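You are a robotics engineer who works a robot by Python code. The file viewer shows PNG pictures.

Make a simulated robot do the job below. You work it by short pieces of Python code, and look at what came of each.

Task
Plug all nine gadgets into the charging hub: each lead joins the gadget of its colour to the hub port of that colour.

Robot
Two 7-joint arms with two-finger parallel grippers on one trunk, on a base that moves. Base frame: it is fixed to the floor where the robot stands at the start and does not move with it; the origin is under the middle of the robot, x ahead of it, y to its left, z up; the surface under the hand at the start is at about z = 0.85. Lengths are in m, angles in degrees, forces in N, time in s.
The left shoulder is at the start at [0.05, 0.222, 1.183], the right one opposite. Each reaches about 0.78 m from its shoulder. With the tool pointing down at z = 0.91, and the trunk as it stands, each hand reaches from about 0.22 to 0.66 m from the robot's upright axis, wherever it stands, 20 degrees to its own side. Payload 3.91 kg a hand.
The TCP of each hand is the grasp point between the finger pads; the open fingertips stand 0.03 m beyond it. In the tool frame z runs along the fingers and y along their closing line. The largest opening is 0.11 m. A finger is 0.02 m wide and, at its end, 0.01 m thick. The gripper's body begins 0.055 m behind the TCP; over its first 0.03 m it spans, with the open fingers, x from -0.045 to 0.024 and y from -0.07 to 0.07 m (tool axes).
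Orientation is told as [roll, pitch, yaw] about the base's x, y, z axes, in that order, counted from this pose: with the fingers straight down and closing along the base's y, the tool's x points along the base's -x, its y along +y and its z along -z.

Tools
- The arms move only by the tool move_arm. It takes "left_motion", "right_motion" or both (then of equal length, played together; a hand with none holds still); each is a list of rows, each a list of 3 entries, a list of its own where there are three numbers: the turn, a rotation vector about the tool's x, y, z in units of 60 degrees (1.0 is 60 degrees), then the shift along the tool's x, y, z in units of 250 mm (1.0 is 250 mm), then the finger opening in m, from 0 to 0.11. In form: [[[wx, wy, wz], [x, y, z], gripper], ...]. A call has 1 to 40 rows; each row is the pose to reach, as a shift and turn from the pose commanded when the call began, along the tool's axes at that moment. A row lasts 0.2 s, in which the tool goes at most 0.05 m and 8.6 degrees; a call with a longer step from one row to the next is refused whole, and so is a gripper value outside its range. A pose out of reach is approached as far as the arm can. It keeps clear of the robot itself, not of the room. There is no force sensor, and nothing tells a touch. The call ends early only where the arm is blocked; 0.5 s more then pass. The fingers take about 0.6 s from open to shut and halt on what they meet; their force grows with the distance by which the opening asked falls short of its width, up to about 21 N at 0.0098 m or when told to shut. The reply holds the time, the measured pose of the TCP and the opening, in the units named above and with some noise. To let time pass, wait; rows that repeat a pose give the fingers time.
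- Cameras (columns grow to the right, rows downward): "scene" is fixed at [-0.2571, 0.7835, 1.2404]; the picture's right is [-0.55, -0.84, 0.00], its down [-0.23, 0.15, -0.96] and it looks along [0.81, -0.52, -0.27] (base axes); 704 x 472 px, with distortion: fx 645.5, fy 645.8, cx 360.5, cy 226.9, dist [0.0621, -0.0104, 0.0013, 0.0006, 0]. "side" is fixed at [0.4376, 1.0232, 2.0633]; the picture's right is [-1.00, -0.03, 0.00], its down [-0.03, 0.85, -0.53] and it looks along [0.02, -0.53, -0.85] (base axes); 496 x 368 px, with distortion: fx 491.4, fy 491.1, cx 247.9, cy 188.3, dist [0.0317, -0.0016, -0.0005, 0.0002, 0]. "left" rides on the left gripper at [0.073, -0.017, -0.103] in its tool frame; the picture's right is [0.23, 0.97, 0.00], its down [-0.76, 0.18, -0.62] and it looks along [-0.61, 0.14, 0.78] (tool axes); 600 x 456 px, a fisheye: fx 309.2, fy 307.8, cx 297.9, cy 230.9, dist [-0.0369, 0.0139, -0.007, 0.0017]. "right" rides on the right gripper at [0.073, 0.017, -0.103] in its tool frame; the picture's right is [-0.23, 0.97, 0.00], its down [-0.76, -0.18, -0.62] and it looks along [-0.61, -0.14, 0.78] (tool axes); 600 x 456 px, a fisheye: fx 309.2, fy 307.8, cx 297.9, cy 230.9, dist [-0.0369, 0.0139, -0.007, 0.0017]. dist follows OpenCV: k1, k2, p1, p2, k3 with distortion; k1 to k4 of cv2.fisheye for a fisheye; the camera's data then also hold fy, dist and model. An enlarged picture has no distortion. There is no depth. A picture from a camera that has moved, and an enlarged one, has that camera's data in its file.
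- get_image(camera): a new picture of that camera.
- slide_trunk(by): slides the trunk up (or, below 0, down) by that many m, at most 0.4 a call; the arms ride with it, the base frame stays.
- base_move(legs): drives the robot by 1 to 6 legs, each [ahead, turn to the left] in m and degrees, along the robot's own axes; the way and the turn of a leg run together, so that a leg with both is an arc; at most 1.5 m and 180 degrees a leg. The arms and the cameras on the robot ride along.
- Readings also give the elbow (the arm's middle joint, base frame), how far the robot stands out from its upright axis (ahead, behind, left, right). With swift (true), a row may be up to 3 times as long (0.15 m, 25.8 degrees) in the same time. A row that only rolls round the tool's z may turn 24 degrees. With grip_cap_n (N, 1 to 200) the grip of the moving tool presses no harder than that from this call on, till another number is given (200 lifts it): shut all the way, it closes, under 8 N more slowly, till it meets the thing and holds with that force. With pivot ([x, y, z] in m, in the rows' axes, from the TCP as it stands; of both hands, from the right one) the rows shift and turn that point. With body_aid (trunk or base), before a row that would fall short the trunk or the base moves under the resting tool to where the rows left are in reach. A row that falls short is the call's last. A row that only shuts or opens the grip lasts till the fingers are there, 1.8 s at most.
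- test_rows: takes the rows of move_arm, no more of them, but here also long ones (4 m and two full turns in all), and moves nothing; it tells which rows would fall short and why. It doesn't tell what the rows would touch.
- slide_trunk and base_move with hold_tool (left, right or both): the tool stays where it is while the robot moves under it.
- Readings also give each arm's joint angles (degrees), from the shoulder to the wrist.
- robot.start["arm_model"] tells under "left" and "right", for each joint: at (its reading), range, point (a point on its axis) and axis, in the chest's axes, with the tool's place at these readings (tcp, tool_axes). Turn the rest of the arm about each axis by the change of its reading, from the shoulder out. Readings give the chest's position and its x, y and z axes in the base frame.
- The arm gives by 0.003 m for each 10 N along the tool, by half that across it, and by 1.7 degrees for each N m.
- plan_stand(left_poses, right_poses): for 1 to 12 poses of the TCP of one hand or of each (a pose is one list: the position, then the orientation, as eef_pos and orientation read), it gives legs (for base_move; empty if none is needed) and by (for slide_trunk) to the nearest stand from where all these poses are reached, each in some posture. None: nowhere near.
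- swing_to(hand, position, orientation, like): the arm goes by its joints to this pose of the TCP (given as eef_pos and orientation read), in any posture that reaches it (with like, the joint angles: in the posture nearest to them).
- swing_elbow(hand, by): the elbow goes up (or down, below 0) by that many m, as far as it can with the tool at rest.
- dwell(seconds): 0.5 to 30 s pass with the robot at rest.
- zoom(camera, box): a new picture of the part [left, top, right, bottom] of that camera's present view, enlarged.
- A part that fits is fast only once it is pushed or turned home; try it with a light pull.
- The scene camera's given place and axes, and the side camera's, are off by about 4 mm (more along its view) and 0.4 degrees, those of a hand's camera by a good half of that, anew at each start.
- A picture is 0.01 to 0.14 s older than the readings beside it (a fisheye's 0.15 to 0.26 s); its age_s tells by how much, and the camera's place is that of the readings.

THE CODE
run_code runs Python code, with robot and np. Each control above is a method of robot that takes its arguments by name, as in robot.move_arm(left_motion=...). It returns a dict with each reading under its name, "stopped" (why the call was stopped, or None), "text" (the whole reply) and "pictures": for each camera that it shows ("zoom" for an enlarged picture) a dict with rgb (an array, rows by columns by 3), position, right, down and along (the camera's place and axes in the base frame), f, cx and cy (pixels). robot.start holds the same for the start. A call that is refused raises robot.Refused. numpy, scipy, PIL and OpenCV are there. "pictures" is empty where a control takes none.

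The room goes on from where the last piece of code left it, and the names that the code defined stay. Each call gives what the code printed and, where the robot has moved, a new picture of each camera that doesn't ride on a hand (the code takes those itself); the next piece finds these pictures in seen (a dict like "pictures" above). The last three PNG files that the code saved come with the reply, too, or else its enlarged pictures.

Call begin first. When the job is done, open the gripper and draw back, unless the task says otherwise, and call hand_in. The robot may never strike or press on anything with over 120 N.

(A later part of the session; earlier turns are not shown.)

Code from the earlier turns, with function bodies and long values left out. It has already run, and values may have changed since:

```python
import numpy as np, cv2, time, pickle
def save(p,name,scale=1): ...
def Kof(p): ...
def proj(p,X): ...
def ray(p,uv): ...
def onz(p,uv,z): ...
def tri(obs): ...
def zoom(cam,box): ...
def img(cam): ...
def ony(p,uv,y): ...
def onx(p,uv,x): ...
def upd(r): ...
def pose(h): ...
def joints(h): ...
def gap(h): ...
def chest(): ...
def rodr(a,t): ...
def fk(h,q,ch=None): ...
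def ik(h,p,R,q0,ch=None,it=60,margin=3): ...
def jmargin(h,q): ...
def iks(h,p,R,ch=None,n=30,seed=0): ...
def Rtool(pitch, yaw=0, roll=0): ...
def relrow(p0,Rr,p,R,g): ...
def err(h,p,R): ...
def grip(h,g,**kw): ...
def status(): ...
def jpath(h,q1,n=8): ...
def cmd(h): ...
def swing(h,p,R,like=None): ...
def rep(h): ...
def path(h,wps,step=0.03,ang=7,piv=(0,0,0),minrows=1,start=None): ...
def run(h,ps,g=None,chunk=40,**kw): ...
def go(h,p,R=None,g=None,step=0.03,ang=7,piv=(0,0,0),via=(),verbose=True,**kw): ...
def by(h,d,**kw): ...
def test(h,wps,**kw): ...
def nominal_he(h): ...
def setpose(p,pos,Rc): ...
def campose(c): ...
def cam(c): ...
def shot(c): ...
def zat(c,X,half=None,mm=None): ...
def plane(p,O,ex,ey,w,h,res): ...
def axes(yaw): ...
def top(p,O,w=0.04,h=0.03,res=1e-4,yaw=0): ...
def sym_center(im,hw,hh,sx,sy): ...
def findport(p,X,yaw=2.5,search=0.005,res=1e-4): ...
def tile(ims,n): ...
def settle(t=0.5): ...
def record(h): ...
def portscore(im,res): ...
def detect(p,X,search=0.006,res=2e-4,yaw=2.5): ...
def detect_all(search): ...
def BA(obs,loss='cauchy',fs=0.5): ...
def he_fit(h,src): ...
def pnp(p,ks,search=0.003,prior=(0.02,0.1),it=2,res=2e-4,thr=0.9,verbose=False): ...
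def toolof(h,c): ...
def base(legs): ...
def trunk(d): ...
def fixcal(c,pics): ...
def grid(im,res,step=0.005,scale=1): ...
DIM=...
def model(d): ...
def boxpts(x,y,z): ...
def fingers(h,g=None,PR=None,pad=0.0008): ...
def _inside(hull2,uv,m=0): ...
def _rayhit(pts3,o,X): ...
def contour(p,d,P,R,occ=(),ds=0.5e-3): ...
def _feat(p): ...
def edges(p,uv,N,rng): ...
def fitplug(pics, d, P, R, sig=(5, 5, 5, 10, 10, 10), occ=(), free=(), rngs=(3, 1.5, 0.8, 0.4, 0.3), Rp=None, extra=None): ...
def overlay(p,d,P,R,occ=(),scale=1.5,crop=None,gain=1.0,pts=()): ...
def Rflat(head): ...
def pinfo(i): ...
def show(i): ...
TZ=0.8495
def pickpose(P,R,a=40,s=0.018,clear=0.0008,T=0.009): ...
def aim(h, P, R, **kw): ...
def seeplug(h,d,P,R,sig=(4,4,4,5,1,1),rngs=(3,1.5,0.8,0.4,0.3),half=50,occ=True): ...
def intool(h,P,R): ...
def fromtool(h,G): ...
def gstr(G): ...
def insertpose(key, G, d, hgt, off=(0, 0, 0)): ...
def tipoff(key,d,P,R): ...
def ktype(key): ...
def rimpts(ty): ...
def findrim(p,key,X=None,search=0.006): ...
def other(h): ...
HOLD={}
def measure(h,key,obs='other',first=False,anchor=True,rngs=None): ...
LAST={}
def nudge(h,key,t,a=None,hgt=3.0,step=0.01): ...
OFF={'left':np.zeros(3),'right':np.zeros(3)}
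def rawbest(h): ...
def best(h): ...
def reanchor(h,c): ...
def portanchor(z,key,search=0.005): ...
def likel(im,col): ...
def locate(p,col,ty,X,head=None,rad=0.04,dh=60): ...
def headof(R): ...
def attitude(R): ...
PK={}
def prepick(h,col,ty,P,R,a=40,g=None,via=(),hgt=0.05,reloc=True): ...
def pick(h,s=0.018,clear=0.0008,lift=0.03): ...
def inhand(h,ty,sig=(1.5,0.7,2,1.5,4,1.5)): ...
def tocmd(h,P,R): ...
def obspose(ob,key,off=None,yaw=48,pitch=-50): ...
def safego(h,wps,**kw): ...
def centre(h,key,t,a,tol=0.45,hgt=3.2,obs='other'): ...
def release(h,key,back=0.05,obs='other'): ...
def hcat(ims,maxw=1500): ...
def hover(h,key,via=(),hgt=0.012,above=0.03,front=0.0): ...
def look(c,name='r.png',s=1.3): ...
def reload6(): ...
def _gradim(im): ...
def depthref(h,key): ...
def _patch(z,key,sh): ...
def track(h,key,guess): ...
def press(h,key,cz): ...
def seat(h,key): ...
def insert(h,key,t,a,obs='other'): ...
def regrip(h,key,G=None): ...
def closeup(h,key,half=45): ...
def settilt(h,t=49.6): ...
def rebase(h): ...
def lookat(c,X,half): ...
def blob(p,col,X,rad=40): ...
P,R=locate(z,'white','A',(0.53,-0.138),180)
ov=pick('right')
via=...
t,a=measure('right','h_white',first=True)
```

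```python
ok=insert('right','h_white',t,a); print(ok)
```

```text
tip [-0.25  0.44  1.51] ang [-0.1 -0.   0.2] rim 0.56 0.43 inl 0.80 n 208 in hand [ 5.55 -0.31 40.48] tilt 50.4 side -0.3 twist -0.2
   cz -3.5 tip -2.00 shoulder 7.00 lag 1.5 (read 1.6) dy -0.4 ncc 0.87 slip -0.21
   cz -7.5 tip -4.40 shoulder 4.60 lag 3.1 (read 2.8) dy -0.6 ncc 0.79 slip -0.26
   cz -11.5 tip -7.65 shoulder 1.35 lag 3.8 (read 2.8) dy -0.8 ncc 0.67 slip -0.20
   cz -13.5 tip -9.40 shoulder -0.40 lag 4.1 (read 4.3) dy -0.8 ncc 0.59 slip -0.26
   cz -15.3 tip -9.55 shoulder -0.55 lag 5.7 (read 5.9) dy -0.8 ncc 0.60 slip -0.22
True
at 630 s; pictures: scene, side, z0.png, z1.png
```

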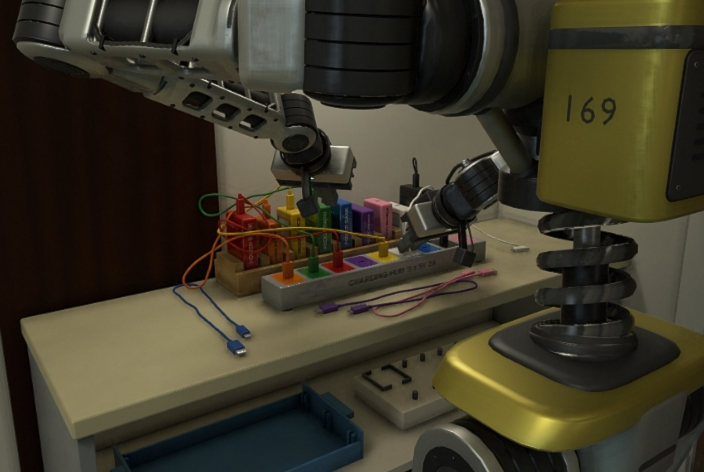

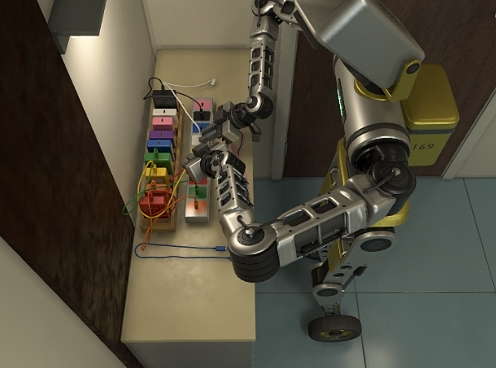

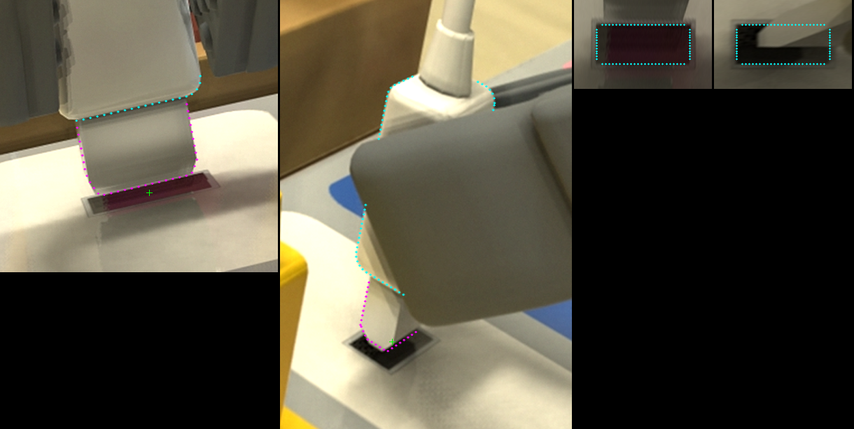

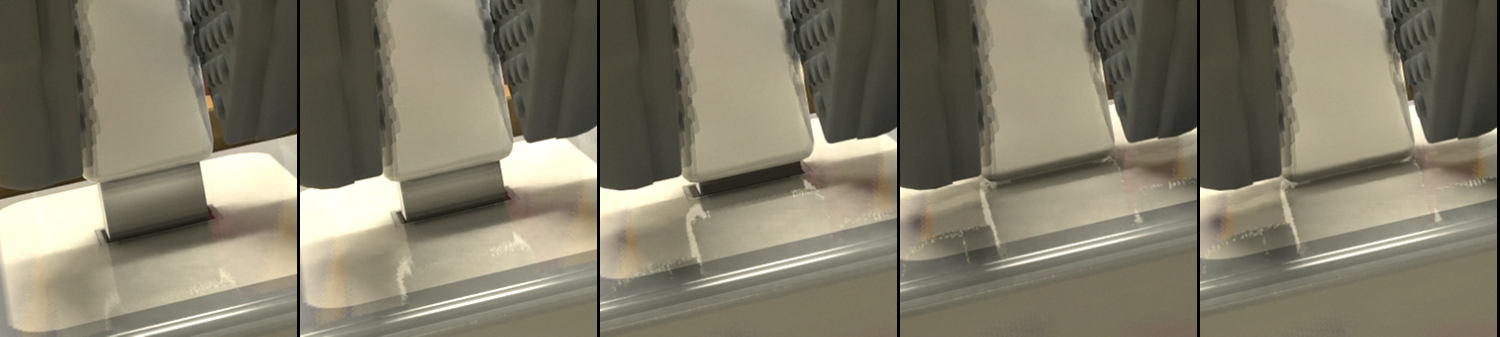

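```python
save(release('right','h_white'),'z2.png',0.7)
safego('right',[(cmd('right')[0]+[-0.01,0,0.05],cmd('right')[1]),(np.array([0.53,0.03,1.04]),Rtool(-25,0)),(np.array([0.57,-0.10,1.0]),Rtool(0,0)),(np.array([0.58,-0.13,0.95]),Rtool(0,0))],g=0.04); settle()
p=shot('right'); save(p['rgb'][::-1,::-1],'r.png',1.5)
save(zat('side',(0.64,-0.03,0.92),70),'z0.png')
```

```text
right cmd [ 0.58 -0.13  0.95] [0. 0. 0.] err [-2.8 -0.7  0.8] [-0.2  0.7 -0.5] gap 0.04 q [  82.9   74.7 -100.4   93.4   87.1  -73.7   23. ] elb [ 0.32 -0.22  1.23]
at 638 s; pictures: scene, side, z2.png, r.png, z0.png
```

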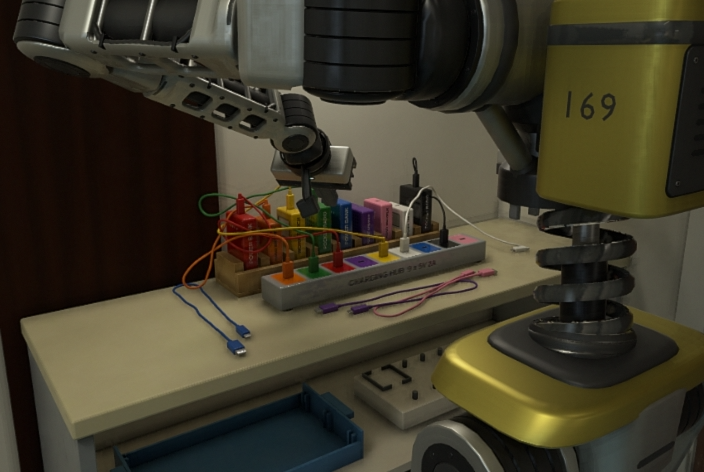

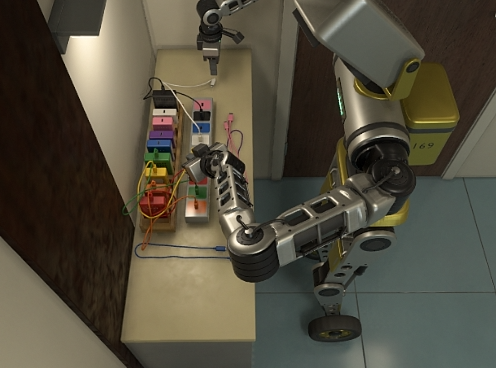

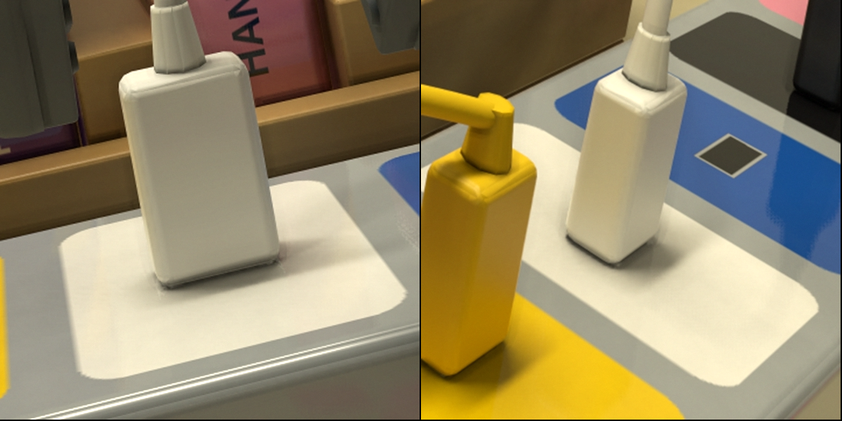

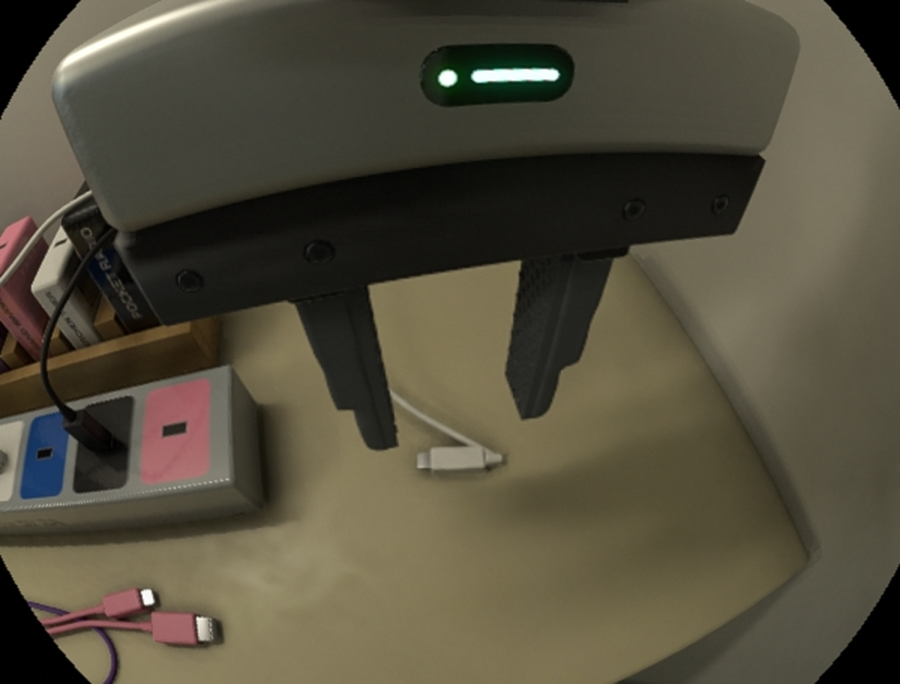

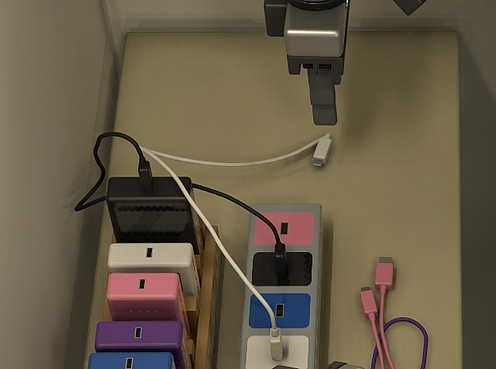

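```python
s=open('lib9.py').read(); print(s[:1500]); print(DIM)
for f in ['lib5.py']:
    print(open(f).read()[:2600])
z=zat('right',(0.585,-0.15,TZ),70); P,R=locate(z,'white','C',(0.582,-0.148),85,0.02)
P,R,i=fitplug([z],DIM['C'],P,R,sig=(2.5,3,3,5,2,3),occ=fingers('right'),rngs=(2,1.2,0.8,0.4,0.3)); print(P,attitude(R),pinfo(i))
save(overlay(z,DIM['C'],P,R,fingers('right'),crop=250,gain=1.3)[::-1,::-1],'z0.png')
save(top(z,(0.59,-0.145,TZ+0.003),0.08,0.08,1.25e-4),'top.png')
```

```text
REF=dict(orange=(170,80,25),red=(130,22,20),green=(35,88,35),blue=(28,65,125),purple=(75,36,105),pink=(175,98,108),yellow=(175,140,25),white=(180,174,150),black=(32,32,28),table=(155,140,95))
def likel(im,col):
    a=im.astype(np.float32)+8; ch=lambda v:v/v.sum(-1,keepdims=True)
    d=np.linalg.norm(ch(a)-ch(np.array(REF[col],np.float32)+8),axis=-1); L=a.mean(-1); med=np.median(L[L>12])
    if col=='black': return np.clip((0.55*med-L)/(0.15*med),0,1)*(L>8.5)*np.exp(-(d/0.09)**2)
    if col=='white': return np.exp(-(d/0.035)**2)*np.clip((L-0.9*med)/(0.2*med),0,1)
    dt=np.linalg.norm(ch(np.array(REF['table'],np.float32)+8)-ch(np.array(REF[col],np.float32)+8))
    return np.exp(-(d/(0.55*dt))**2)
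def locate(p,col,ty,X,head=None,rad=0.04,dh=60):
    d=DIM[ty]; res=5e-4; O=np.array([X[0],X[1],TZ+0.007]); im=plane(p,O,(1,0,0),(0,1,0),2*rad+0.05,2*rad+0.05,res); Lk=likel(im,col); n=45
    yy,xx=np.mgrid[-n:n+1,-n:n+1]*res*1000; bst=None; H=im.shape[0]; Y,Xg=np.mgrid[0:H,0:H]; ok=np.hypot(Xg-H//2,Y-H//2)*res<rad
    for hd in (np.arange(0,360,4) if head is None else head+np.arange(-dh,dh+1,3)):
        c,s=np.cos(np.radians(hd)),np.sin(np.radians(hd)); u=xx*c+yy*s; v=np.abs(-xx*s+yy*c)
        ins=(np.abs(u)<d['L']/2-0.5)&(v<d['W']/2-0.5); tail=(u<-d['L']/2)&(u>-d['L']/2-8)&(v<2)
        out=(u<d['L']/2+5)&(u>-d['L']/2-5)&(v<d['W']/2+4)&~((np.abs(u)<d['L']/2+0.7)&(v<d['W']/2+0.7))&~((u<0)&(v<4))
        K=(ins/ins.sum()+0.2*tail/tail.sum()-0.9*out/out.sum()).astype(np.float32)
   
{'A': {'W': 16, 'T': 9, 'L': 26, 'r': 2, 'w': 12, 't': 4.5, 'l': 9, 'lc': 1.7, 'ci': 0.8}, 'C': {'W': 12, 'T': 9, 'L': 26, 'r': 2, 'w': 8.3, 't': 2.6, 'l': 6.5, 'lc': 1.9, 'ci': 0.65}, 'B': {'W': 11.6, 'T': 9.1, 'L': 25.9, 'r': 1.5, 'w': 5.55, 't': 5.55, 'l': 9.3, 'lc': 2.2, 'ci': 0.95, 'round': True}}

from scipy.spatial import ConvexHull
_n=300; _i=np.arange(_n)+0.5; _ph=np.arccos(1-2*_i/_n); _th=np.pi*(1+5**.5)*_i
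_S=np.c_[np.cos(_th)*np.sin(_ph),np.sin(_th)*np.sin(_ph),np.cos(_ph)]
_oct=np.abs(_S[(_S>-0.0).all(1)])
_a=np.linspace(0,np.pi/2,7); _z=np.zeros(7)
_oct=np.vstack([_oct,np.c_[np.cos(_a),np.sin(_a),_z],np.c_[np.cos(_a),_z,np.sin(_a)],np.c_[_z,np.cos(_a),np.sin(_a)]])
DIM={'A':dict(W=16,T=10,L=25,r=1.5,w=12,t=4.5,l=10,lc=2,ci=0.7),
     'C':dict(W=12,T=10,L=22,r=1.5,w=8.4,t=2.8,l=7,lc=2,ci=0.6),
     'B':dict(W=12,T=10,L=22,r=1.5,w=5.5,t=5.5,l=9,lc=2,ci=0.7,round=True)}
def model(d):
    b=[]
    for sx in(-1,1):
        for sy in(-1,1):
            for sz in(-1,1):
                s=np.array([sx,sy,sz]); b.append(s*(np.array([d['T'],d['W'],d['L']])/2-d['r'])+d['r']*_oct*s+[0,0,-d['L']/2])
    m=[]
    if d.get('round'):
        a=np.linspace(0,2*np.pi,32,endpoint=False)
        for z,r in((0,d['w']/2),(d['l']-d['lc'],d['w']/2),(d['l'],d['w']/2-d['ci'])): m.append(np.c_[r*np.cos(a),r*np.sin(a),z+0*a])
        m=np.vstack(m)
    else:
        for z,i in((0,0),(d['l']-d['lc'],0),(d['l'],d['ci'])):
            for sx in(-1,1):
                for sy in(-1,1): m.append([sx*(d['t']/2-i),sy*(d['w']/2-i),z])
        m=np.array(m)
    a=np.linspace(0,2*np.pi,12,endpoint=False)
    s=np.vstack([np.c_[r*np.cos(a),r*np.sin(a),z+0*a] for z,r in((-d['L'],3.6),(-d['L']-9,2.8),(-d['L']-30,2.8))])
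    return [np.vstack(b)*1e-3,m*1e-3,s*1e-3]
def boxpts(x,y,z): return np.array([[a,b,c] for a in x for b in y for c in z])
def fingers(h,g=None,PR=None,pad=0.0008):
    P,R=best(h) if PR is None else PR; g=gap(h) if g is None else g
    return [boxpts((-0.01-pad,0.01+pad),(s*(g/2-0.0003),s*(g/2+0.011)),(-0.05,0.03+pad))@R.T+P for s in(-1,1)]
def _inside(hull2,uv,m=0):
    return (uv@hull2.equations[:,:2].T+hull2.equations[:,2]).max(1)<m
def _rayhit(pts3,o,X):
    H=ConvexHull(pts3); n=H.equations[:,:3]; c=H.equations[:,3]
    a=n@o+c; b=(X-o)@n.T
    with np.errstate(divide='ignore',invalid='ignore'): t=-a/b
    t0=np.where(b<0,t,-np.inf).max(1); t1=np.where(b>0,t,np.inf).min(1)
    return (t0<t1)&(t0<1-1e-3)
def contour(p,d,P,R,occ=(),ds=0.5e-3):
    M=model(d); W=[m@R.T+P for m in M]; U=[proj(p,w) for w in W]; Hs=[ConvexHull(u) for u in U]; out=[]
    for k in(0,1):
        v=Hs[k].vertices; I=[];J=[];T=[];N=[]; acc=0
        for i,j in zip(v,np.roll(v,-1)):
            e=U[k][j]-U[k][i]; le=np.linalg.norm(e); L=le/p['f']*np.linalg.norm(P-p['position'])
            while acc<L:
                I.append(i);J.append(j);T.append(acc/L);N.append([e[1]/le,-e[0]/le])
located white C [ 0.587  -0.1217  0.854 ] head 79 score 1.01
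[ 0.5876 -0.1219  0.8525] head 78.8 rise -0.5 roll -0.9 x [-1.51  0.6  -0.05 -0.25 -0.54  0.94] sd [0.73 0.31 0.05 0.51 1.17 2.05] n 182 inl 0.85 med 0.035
at 638 s; pictures: z0.png, top.png
```

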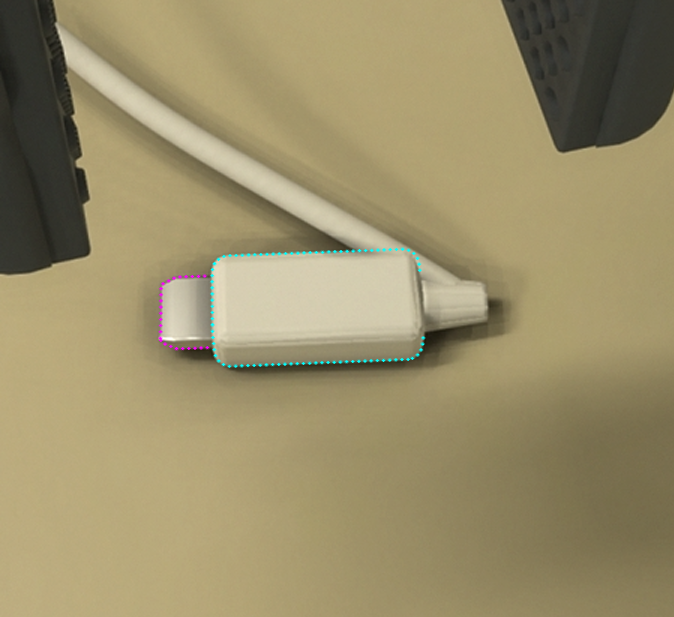

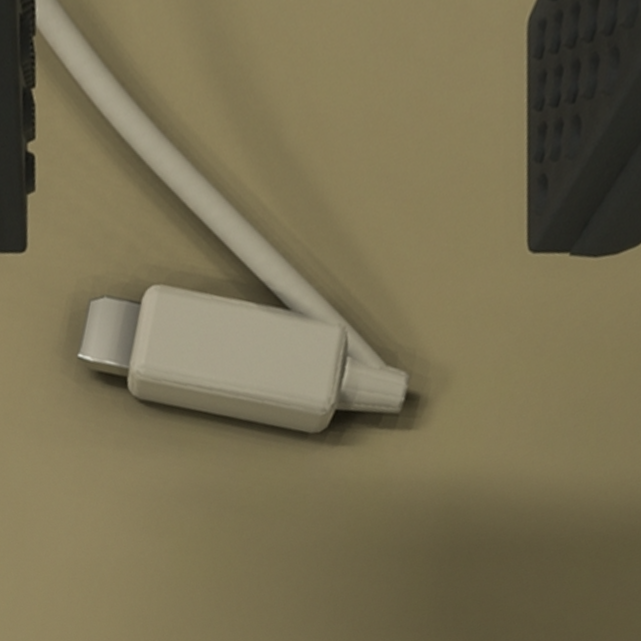

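```python
src='''
def vpose(P,R,s,clear,flip=False):
    Rt=Rtool(0,headof(R)-(0 if flip else 180)); return P-s*R[:,2]+[0,0,-0.0045+clear+0.03],Rt
def vrefit(h,ty,P,R,half=55):
    d=DIM[ty]; z=zat(h,P-0.01*R[:,2],half); P,R,i=fitplug([z],d,P,R,sig=(2.5,3,3,4,2,2),occ=fingers(h),rngs=(2.5,1.5,0.8,0.4,0.3))
    print(np.round(P,4),attitude(R),pinfo(i)); return P,R,i,overlay(z,d,P,R,fingers(h),crop=150,gain=1.3,scale=1.1)
'''
open('lib12.py','w').write(src); exec(src)
Pt,Rt=vpose(P,R,0.008,0.0048); Pc,Rc=tocmd('right',Pt+[0,0,0.03],Rt)
safego('right',[(Pc+[0,0,0.02],Rc),(Pc,Rc)],g=0.022,ang=8); settle()
z=zat('right',P-0.01*R[:,2],70); P,R=locate(z,'white','C',P-0.013*R[:,2],headof(R),0.015,24)
P,R,i,ov=vrefit('right','C',P,R); save(ov,'z0.png'); save(zat('side',(0.64,-0.08,0.92),70),'z1.png')
```

```text
right cmd [ 0.5897 -0.1305  0.9083] [   0.2   -0.1 -101. ] err [ 0.22 -1.49  2.87] [-0.06  0.83 -0.18] gap 0.022 q [  77.9   70.4 -100.8   87.4   86.7  -68.3  122.5] elb [ 0.34 -0.21  1.21]
located white C [ 0.5871 -0.1214  0.854 ] head 78.75342375235088 score 0.97
[ 0.5871 -0.1224  0.8547] head 78.9 rise 1.0 roll 0.3 x [ 0.74  0.26 -0.92  0.1   1.02 -0.33] sd [1.2  0.14 0.47 0.25 1.38 1.24] n 143 inl 0.83 med 0.013
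at 642 s; pictures: scene, side, z0.png, z1.png
```

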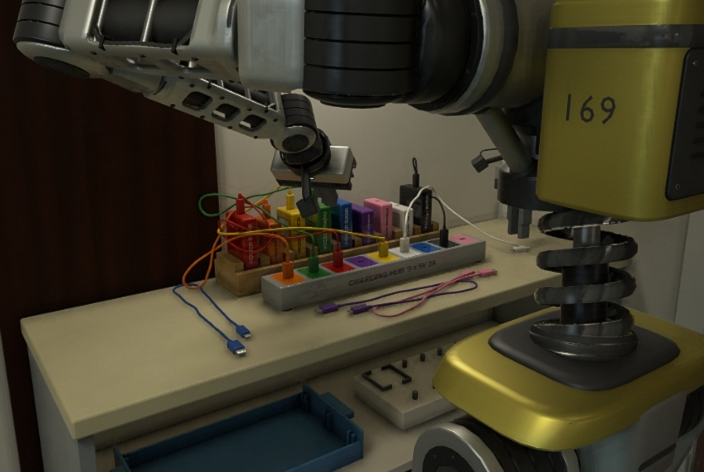

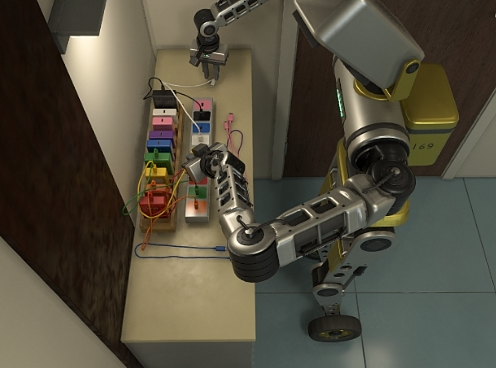

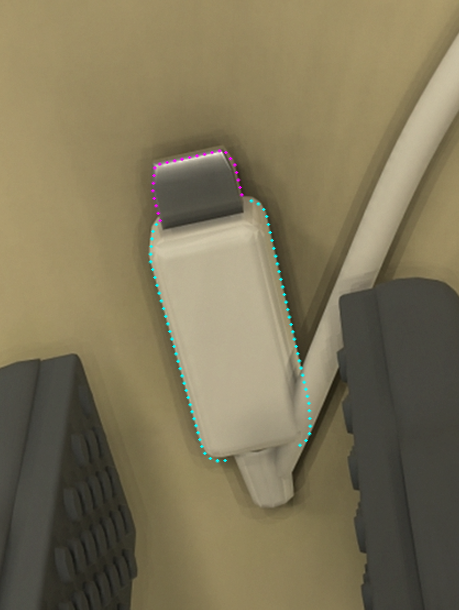

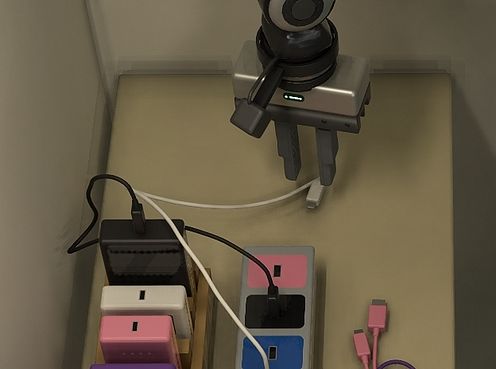

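```python
h='right'; P=np.array([0.587,-0.122,0.8528]); R=Rflat(78.8)
Pt,Rt=vpose(P,R,0.007,0.0048); aim(h,Pt+[0,0,0.006],Rt,g=0.02,step=0.012); settle()
P2,R2,i,ov=vrefit(h,'C',P,R); save(ov,'z0.png'); print(best(h)[0],pose(h)[0],OFF)
```

```text
right cmd [ 0.5885 -0.129   0.8857] [   0.3    0.  -101.5] err [0.38 0.07 2.64] [ 0.07  0.86 -0.3 ] gap 0.0201 q [  75.    68.9 -101.2   85.7   86.2  -65.1  123.3] elb [ 0.34 -0.21  1.2 ]
[ 0.5868 -0.1225  0.8535] head 78.8 rise 2.1 roll 1.0 x [ 0.72 -0.15 -0.53 -0.06  2.06 -0.99] sd [1.03 0.14 0.49 0.24 1.04 1.24] n 144 inl 0.85 med 0.016
[ 0.5858 -0.1285  0.889 ] [ 0.589  -0.1289  0.8884] {'left': array([-0.0033,  0.0013,  0.0036]), 'right': array([-0.0037,  0.0008,  0.0045])}
at 643 s; pictures: scene, side, z0.png
```

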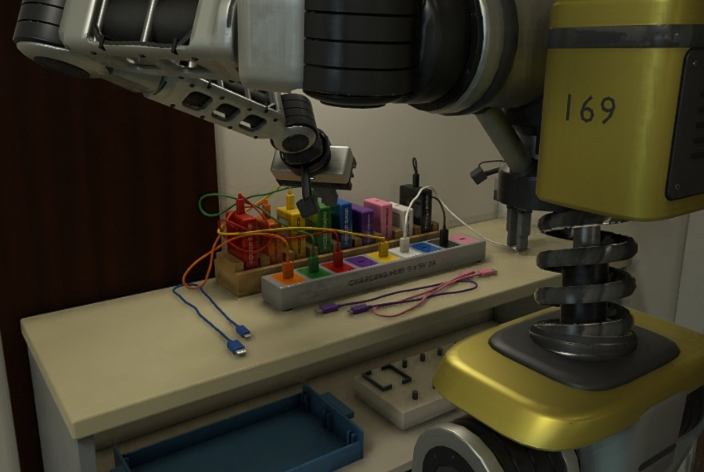

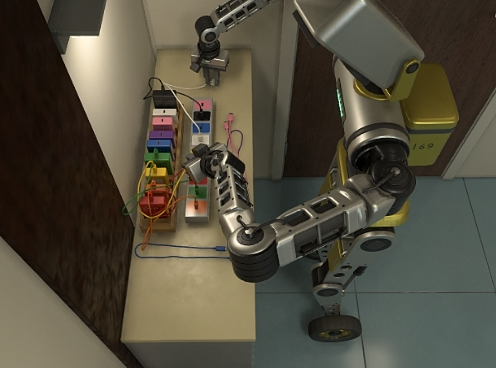

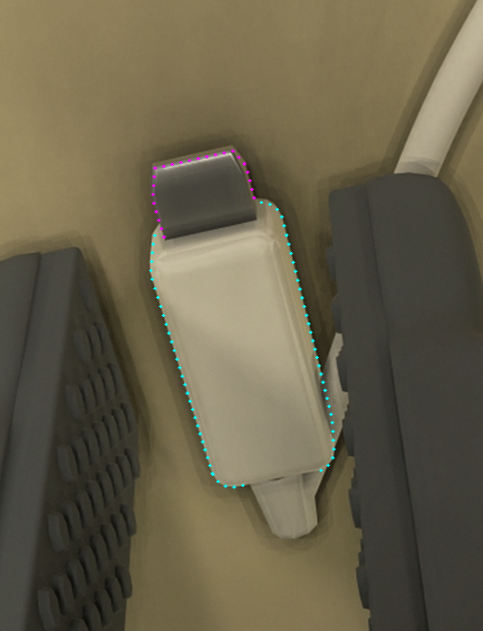

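```python
by(h,(0.0008,0,-0.0062),step=0.004); print(grip(h,0.0)); settle()
save(zat(h,P-0.01*R[:,2],60),'z0.png')
```

```text
right cmd [ 0.5893 -0.129   0.8795] [   0.3    0.  -101.5] err [-0.22 -0.93  3.94] [-0.15  0.8  -0.4 ] gap 0.02 q [  75.3   68.2 -103.1   84.7   86.6  -63.5  123.1] elb [ 0.35 -0.21  1.2 ]
0.0111
at 645 s; pictures: scene, side, z0.png
```

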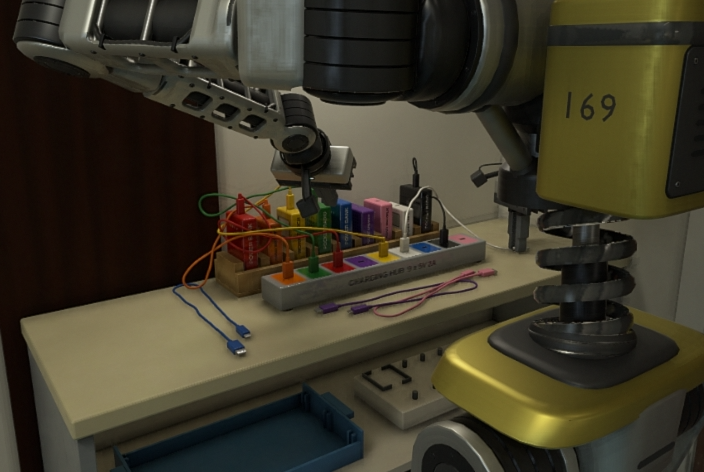

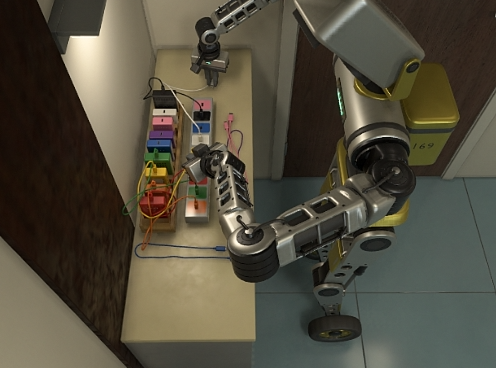

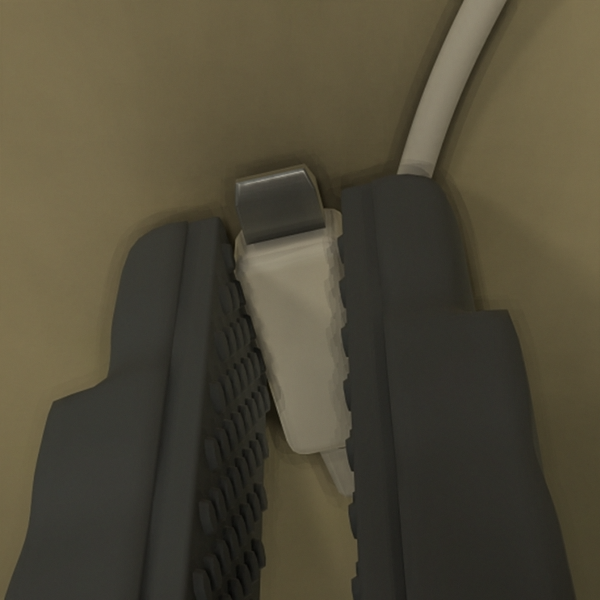

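```python
P0,R0_=cmd(h); by(h,(0,0,0.004),step=0.004,verbose=False)
tail=P0-0.028*np.array([np.cos(np.radians(78.8)),np.sin(np.radians(78.8)),0]); wps=[]
for k,hd in enumerate(np.linspace(78.8,180,6)[1:]):
    wps.append((tail+[0,0.003*(k+1),0.004]+0.028*np.array([np.cos(np.radians(hd)),np.sin(np.radians(hd)),0]),Rtool(0,hd-180)))
safego(h,wps,ang=8); by(h,(0,0,-0.004),step=0.004); settle(); grip(h,0.024); by(h,(0,0,0.04),step=0.015); settle()
z=zat(h,cmd(h)[0]*[1,1,0]+[0.005,0,TZ],80); save(z['rgb'][::-1,::-1],'z0.png')
P,R=locate(z,'white','C',cmd(h)[0][:2]+[0.005,0],180,0.02)
```

```text
right cmd [ 0.5559 -0.1414  0.8835] [0. 0. 0.] err [-0.88  1.04  4.74] [-0.1  0.7 -0.4] gap 0.011 q [  73.9   74.9 -102.2   92.    84.4  -63.2   22.4] elb [ 0.31 -0.22  1.21]
right cmd [ 0.5559 -0.1414  0.8795] [0. 0. 0.] err [-0.58 -0.06  3.94] [-0.2  0.6 -0.4] gap 0.011 q [  73.5   74.6 -102.3   91.6   84.3  -62.6   22.5] elb [ 0.32 -0.22  1.21]
right cmd [ 0.5559 -0.1414  0.9195] [0. 0. 0.] err [-1.48 -0.36  5.34] [-0.2  0.5 -0.4] gap 0.0241 q [ 77.   77.8 -99.2  95.5  84.9 -69.1  22.6] elb [ 0.3  -0.22  1.22]
located white C [ 0.5449 -0.1404  0.854 ] head 180 score 1.13
at 652 s; pictures: scene, side, z0.png
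```

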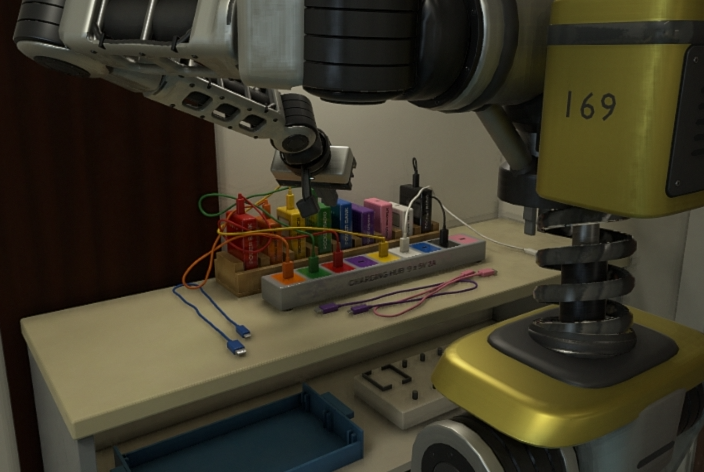

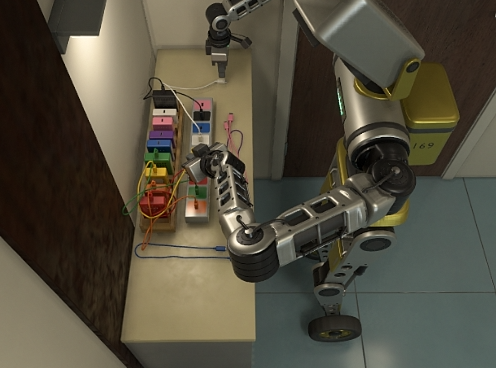

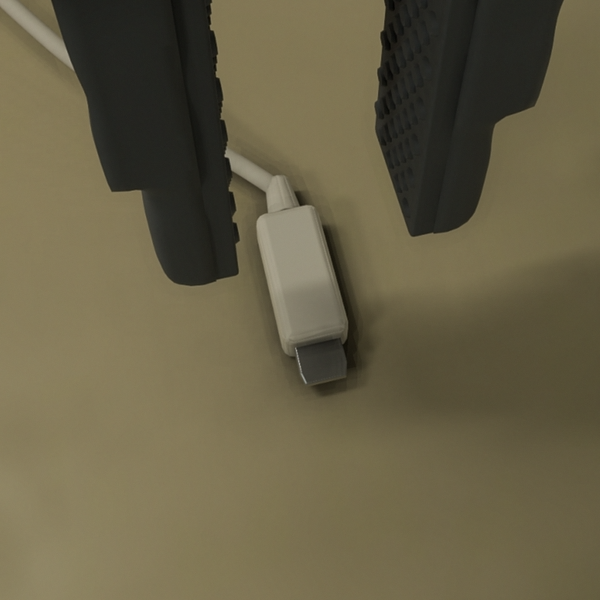

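```python
ov=prepick('right','white','C',P,R,a=40,via=[(np.array([0.56,-0.14,0.94]),Rtool(15,0))]); save(ov,'z0.png')
PK[h]['g']=0.022
ov=pick('right'); save(ov,'z1.png'); rep('right'); print(gstr(HOLD[h]))
```

```text
right cmd [ 0.5779 -0.1407  0.9263] [ 0.3 39.9  0.2] err [-0.85  0.03  3.12] [ 0.1   0.63 -0.4 ] gap 0.04 q [  78.1   45.2 -107.1   44.2  103.9 -106.7    0.9] elb [ 0.44 -0.13  1.19]
located white C [ 0.5454 -0.1394  0.854 ] head 180.0 score 1.12
[ 0.5449 -0.14    0.8542] head 180.0 rise 0.8 roll 0.7 x [ 0.25 -0.61  0.51 -0.04  0.81 -0.66] sd [0.67 0.07 0.13 0.19 1.02 0.91] n 172 inl 0.96 med 0.017
[ 0.5456 -0.1405  0.8541] head 179.9 rise 0.7 roll 0.7 x [-0.09 -0.44 -0.78 -0.05 -0.16 -0.02] sd [0.49 0.07 0.11 0.19 0.72 0.84] n 175 inl 0.95 med 0.009
[ 0.5455 -0.1401  0.8543] head -180.0 rise 0.6 roll 0.7 x [ 0.17  0.38  0.13  0.11 -0.06 -0.04] sd [0.47 0.07 0.12 0.19 0.72 0.83] n 174 inl 0.93 med 0.010
last step [-0.3  0.6 -2.4]
gap 0.0109
in hand [ 5.97  0.08 39.57] tilt 51.5 side 0.0 twist 0.4 gap 0.0108 x [-0.26  0.08  0.51 -0.02  0.94  0.38] sd [0.88 0.15 0.25 0.71 1.21 1.39] n 69 inl 0.86 med 0.017
right cmd [ 0.5793 -0.1403  0.9071] [-0.  40.1 -0.3] err [0.7  1.56 2.25] [-0.2   0.6  -0.51] gap 0.0108 q [  74.6   41.9 -106.7   38.6  103.7 -104.9   -0.8] elb [ 0.44 -0.11  1.17]
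in hand [ 5.97  0.08 39.57] tilt 51.5 side 0.0 twist 0.0
at 659 s; pictures: scene, side, z0.png, z1.png
```

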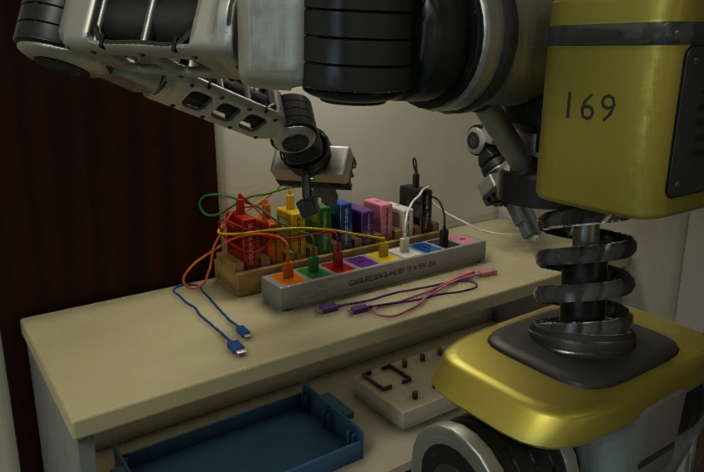

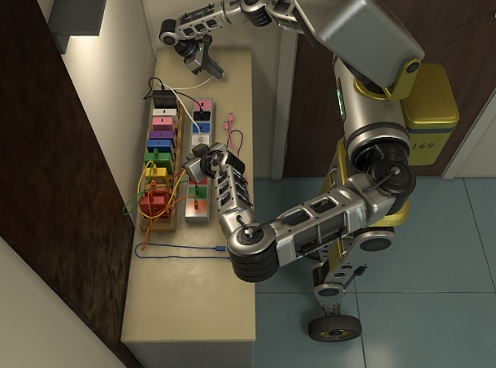

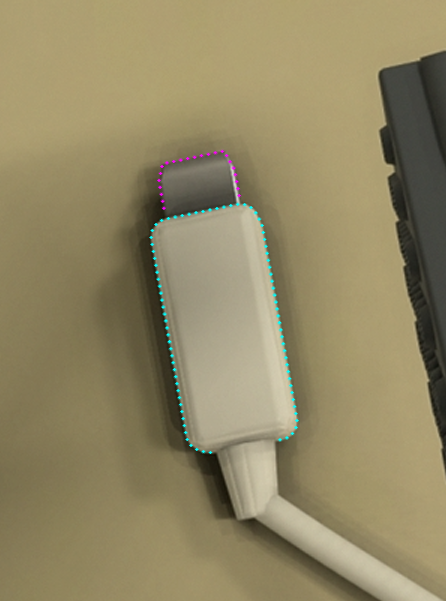

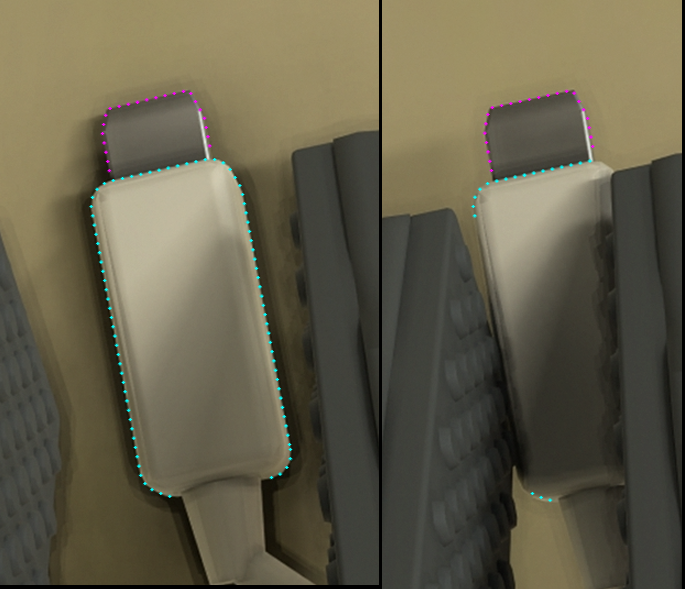

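```python
settilt('right',50.0)
Po,Ro=obspose('left','g_white',off=(-0.125,0.23,0.15)); print(Po,Po+0.03*Ro[:,2])
safego('left',[(cmd('left')[0]+[0,0,0.06],cmd('left')[1]),(Po,Ro)],g=0.0)
via=[(np.array([0.59,-0.13,0.98]),Rtool(15,0)),(np.array([0.61,-0.09,1.07]),Rtool(-20,3)),(np.array([0.63,-0.02,1.09]),Rtool(-40,3))]
safego('right',via,step=0.025,ang=6); settle()
save(zat('side',(0.66,0.0,0.96),70),'z0.png'); save(shot('left')['rgb'][::-1,::-1],'l.png',1.5)
```

```text
[0.6822 0.2179 1.0835] [0.6976 0.2008 1.0643]
left cmd [0.6822 0.2179 1.0835] [  0. -50. -48.] err [-3.28  1.61  2.27] [-0.13 -0.46 -0.29] gap 0.0001 q [ 108.2   12.2 -119.5   91.5   66.6  -22.    52.4] elb [0.46 0.56 1.32]
right cmd [ 0.63 -0.02  1.09] [ -0. -40.   3.] err [2.8 2.  4.7] [0.2  0.61 0.09] gap 0.0108 q [ 95.9  78.2 -96.  122.5  60.8 -62.2  52.3] elb [ 0.3  -0.22  1.24]
at 665 s; pictures: scene, side, z0.png, l.png
```

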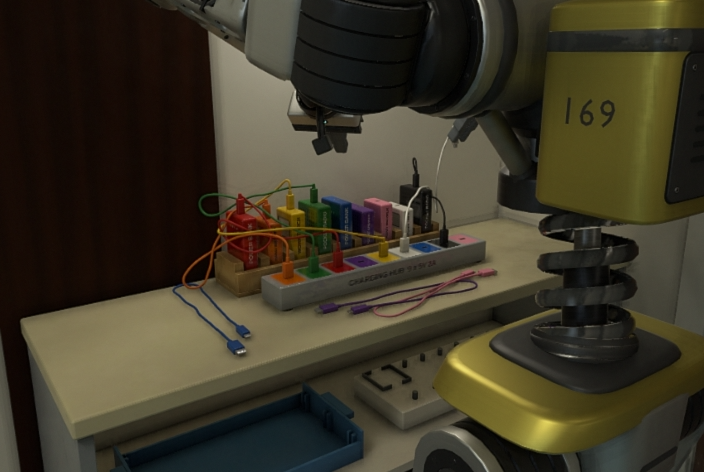

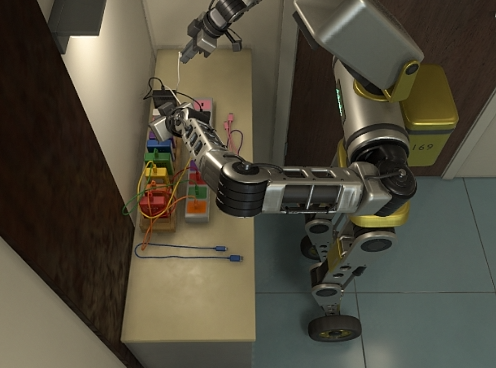

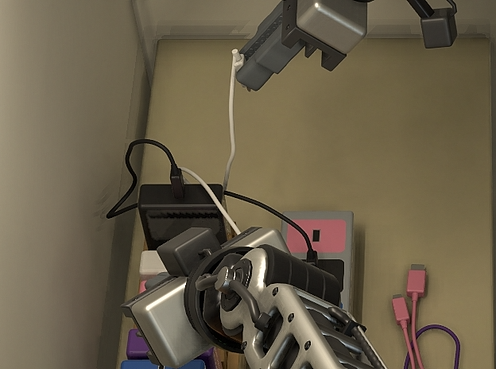

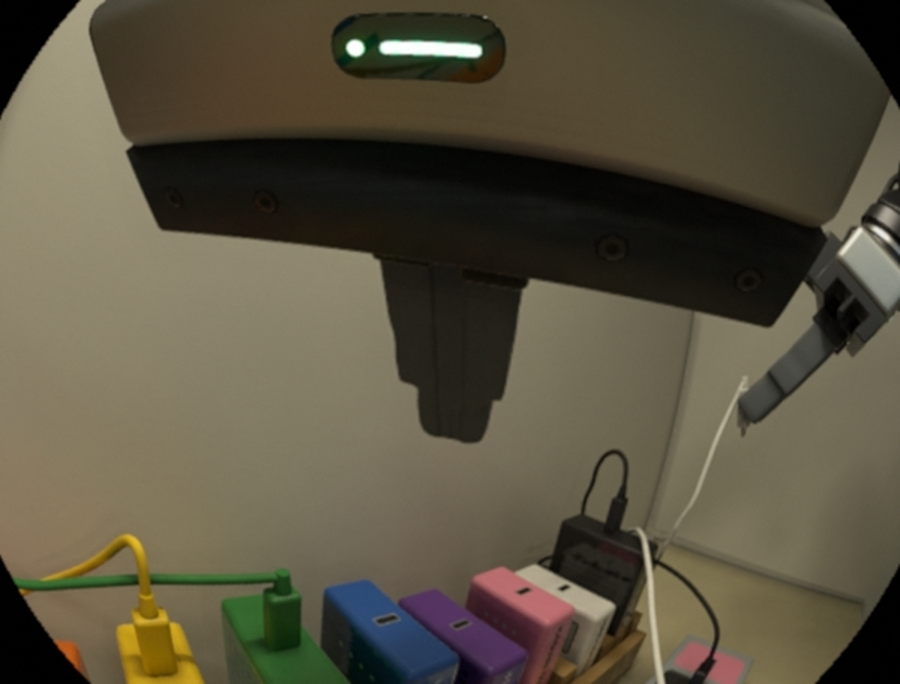

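```python
hover('right','g_white',via=[(np.array([0.66,0.06,1.07]),Rtool(-48,3))],hgt=0.014)
t,a=measure('right','g_white',first=True); save(hcat(LAST['ims']+LAST['vs']),'z0.png'); rep('right'); save(shot('left')['rgb'][::-1,::-1],'l.png',1.5)
```

```text
right cmd [0.6898 0.0679 0.989 ] [ -0.2 -50.1   2.4] err [0.18 0.67 1.65] [-0.44  0.78 -0.16] gap 0.0108 q [  77.9   55.9 -100.8  111.4   23.6  -56.4   82.8] elb [ 0.4  -0.17  1.2 ]
tip [ 2.97  0.52 10.75] ang [-0.5  1.5 -0.2] rim 0.38 0.72 inl 0.82 n 130 in hand [ 6.01 -0.02 39.57] tilt 51.4 side 0.0 twist -0.0
right cmd [0.6898 0.0679 0.989 ] [ -0.2 -50.1   2.4] err [0.38 0.57 1.95] [-0.44  0.78 -0.16] gap 0.0108 q [  77.9   56.  -100.8  111.3   23.7  -56.4   82.6] elb [ 0.4  -0.17  1.2 ]
at 668 s; pictures: scene, side, z0.png, l.png
```

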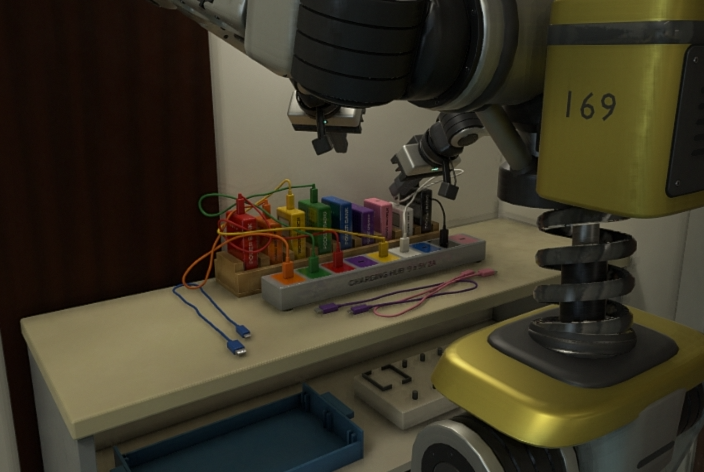

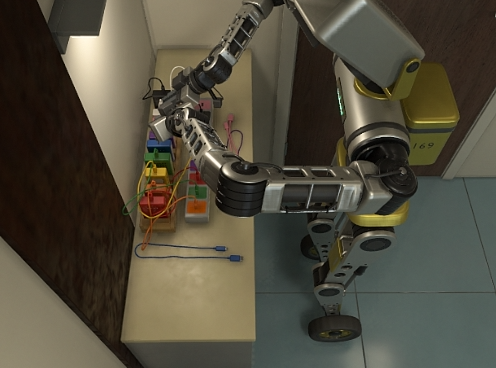

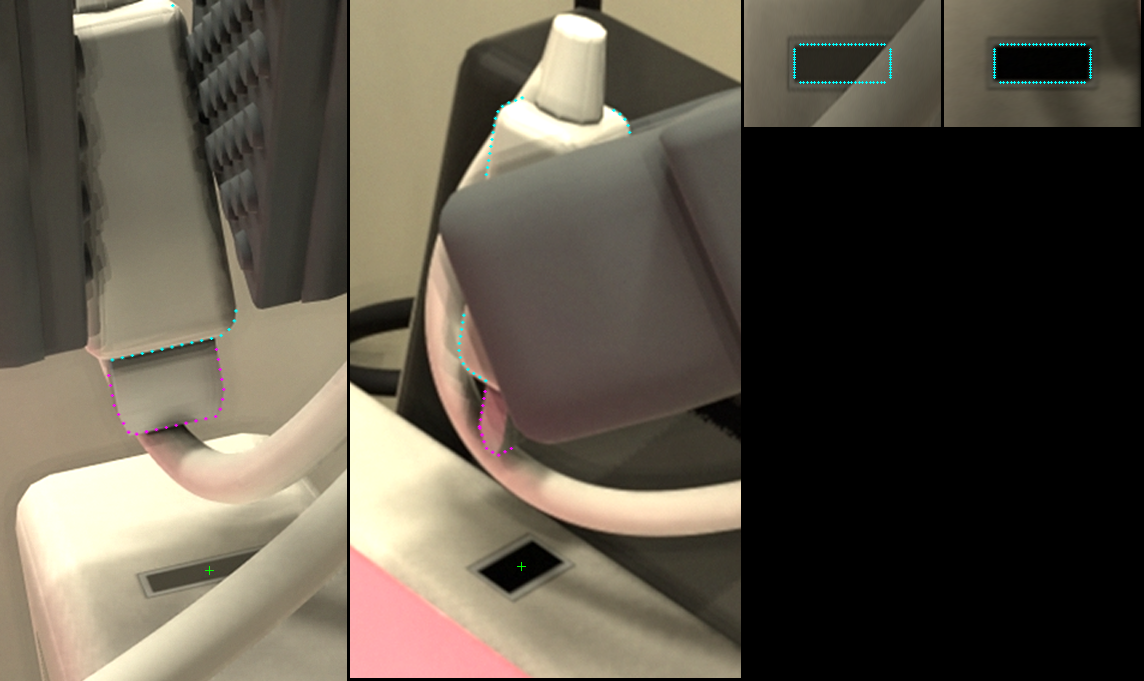

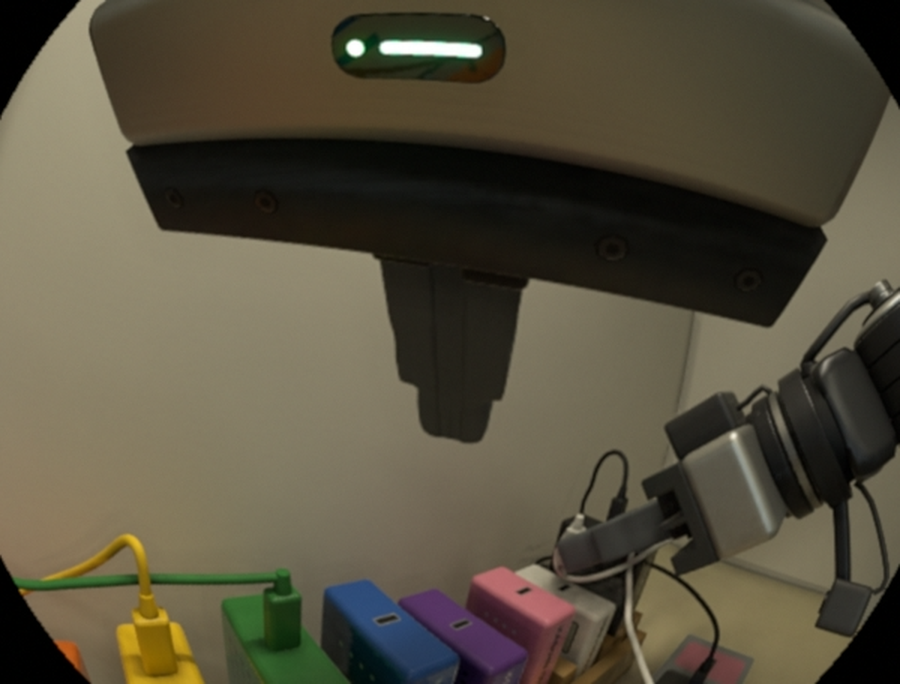

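```python
X=np.array([0.67,0.03,0.98])
save(zat('scene',X,55),'z0.png',1.3); save(zat('left',X,90)['rgb'][::-1,::-1],'l.png',1.3); save(shot('right')['rgb'][::-1,::-1],'r.png',1.5)
```

```text
at 668 s; pictures: z0.png, l.png, r.png
```

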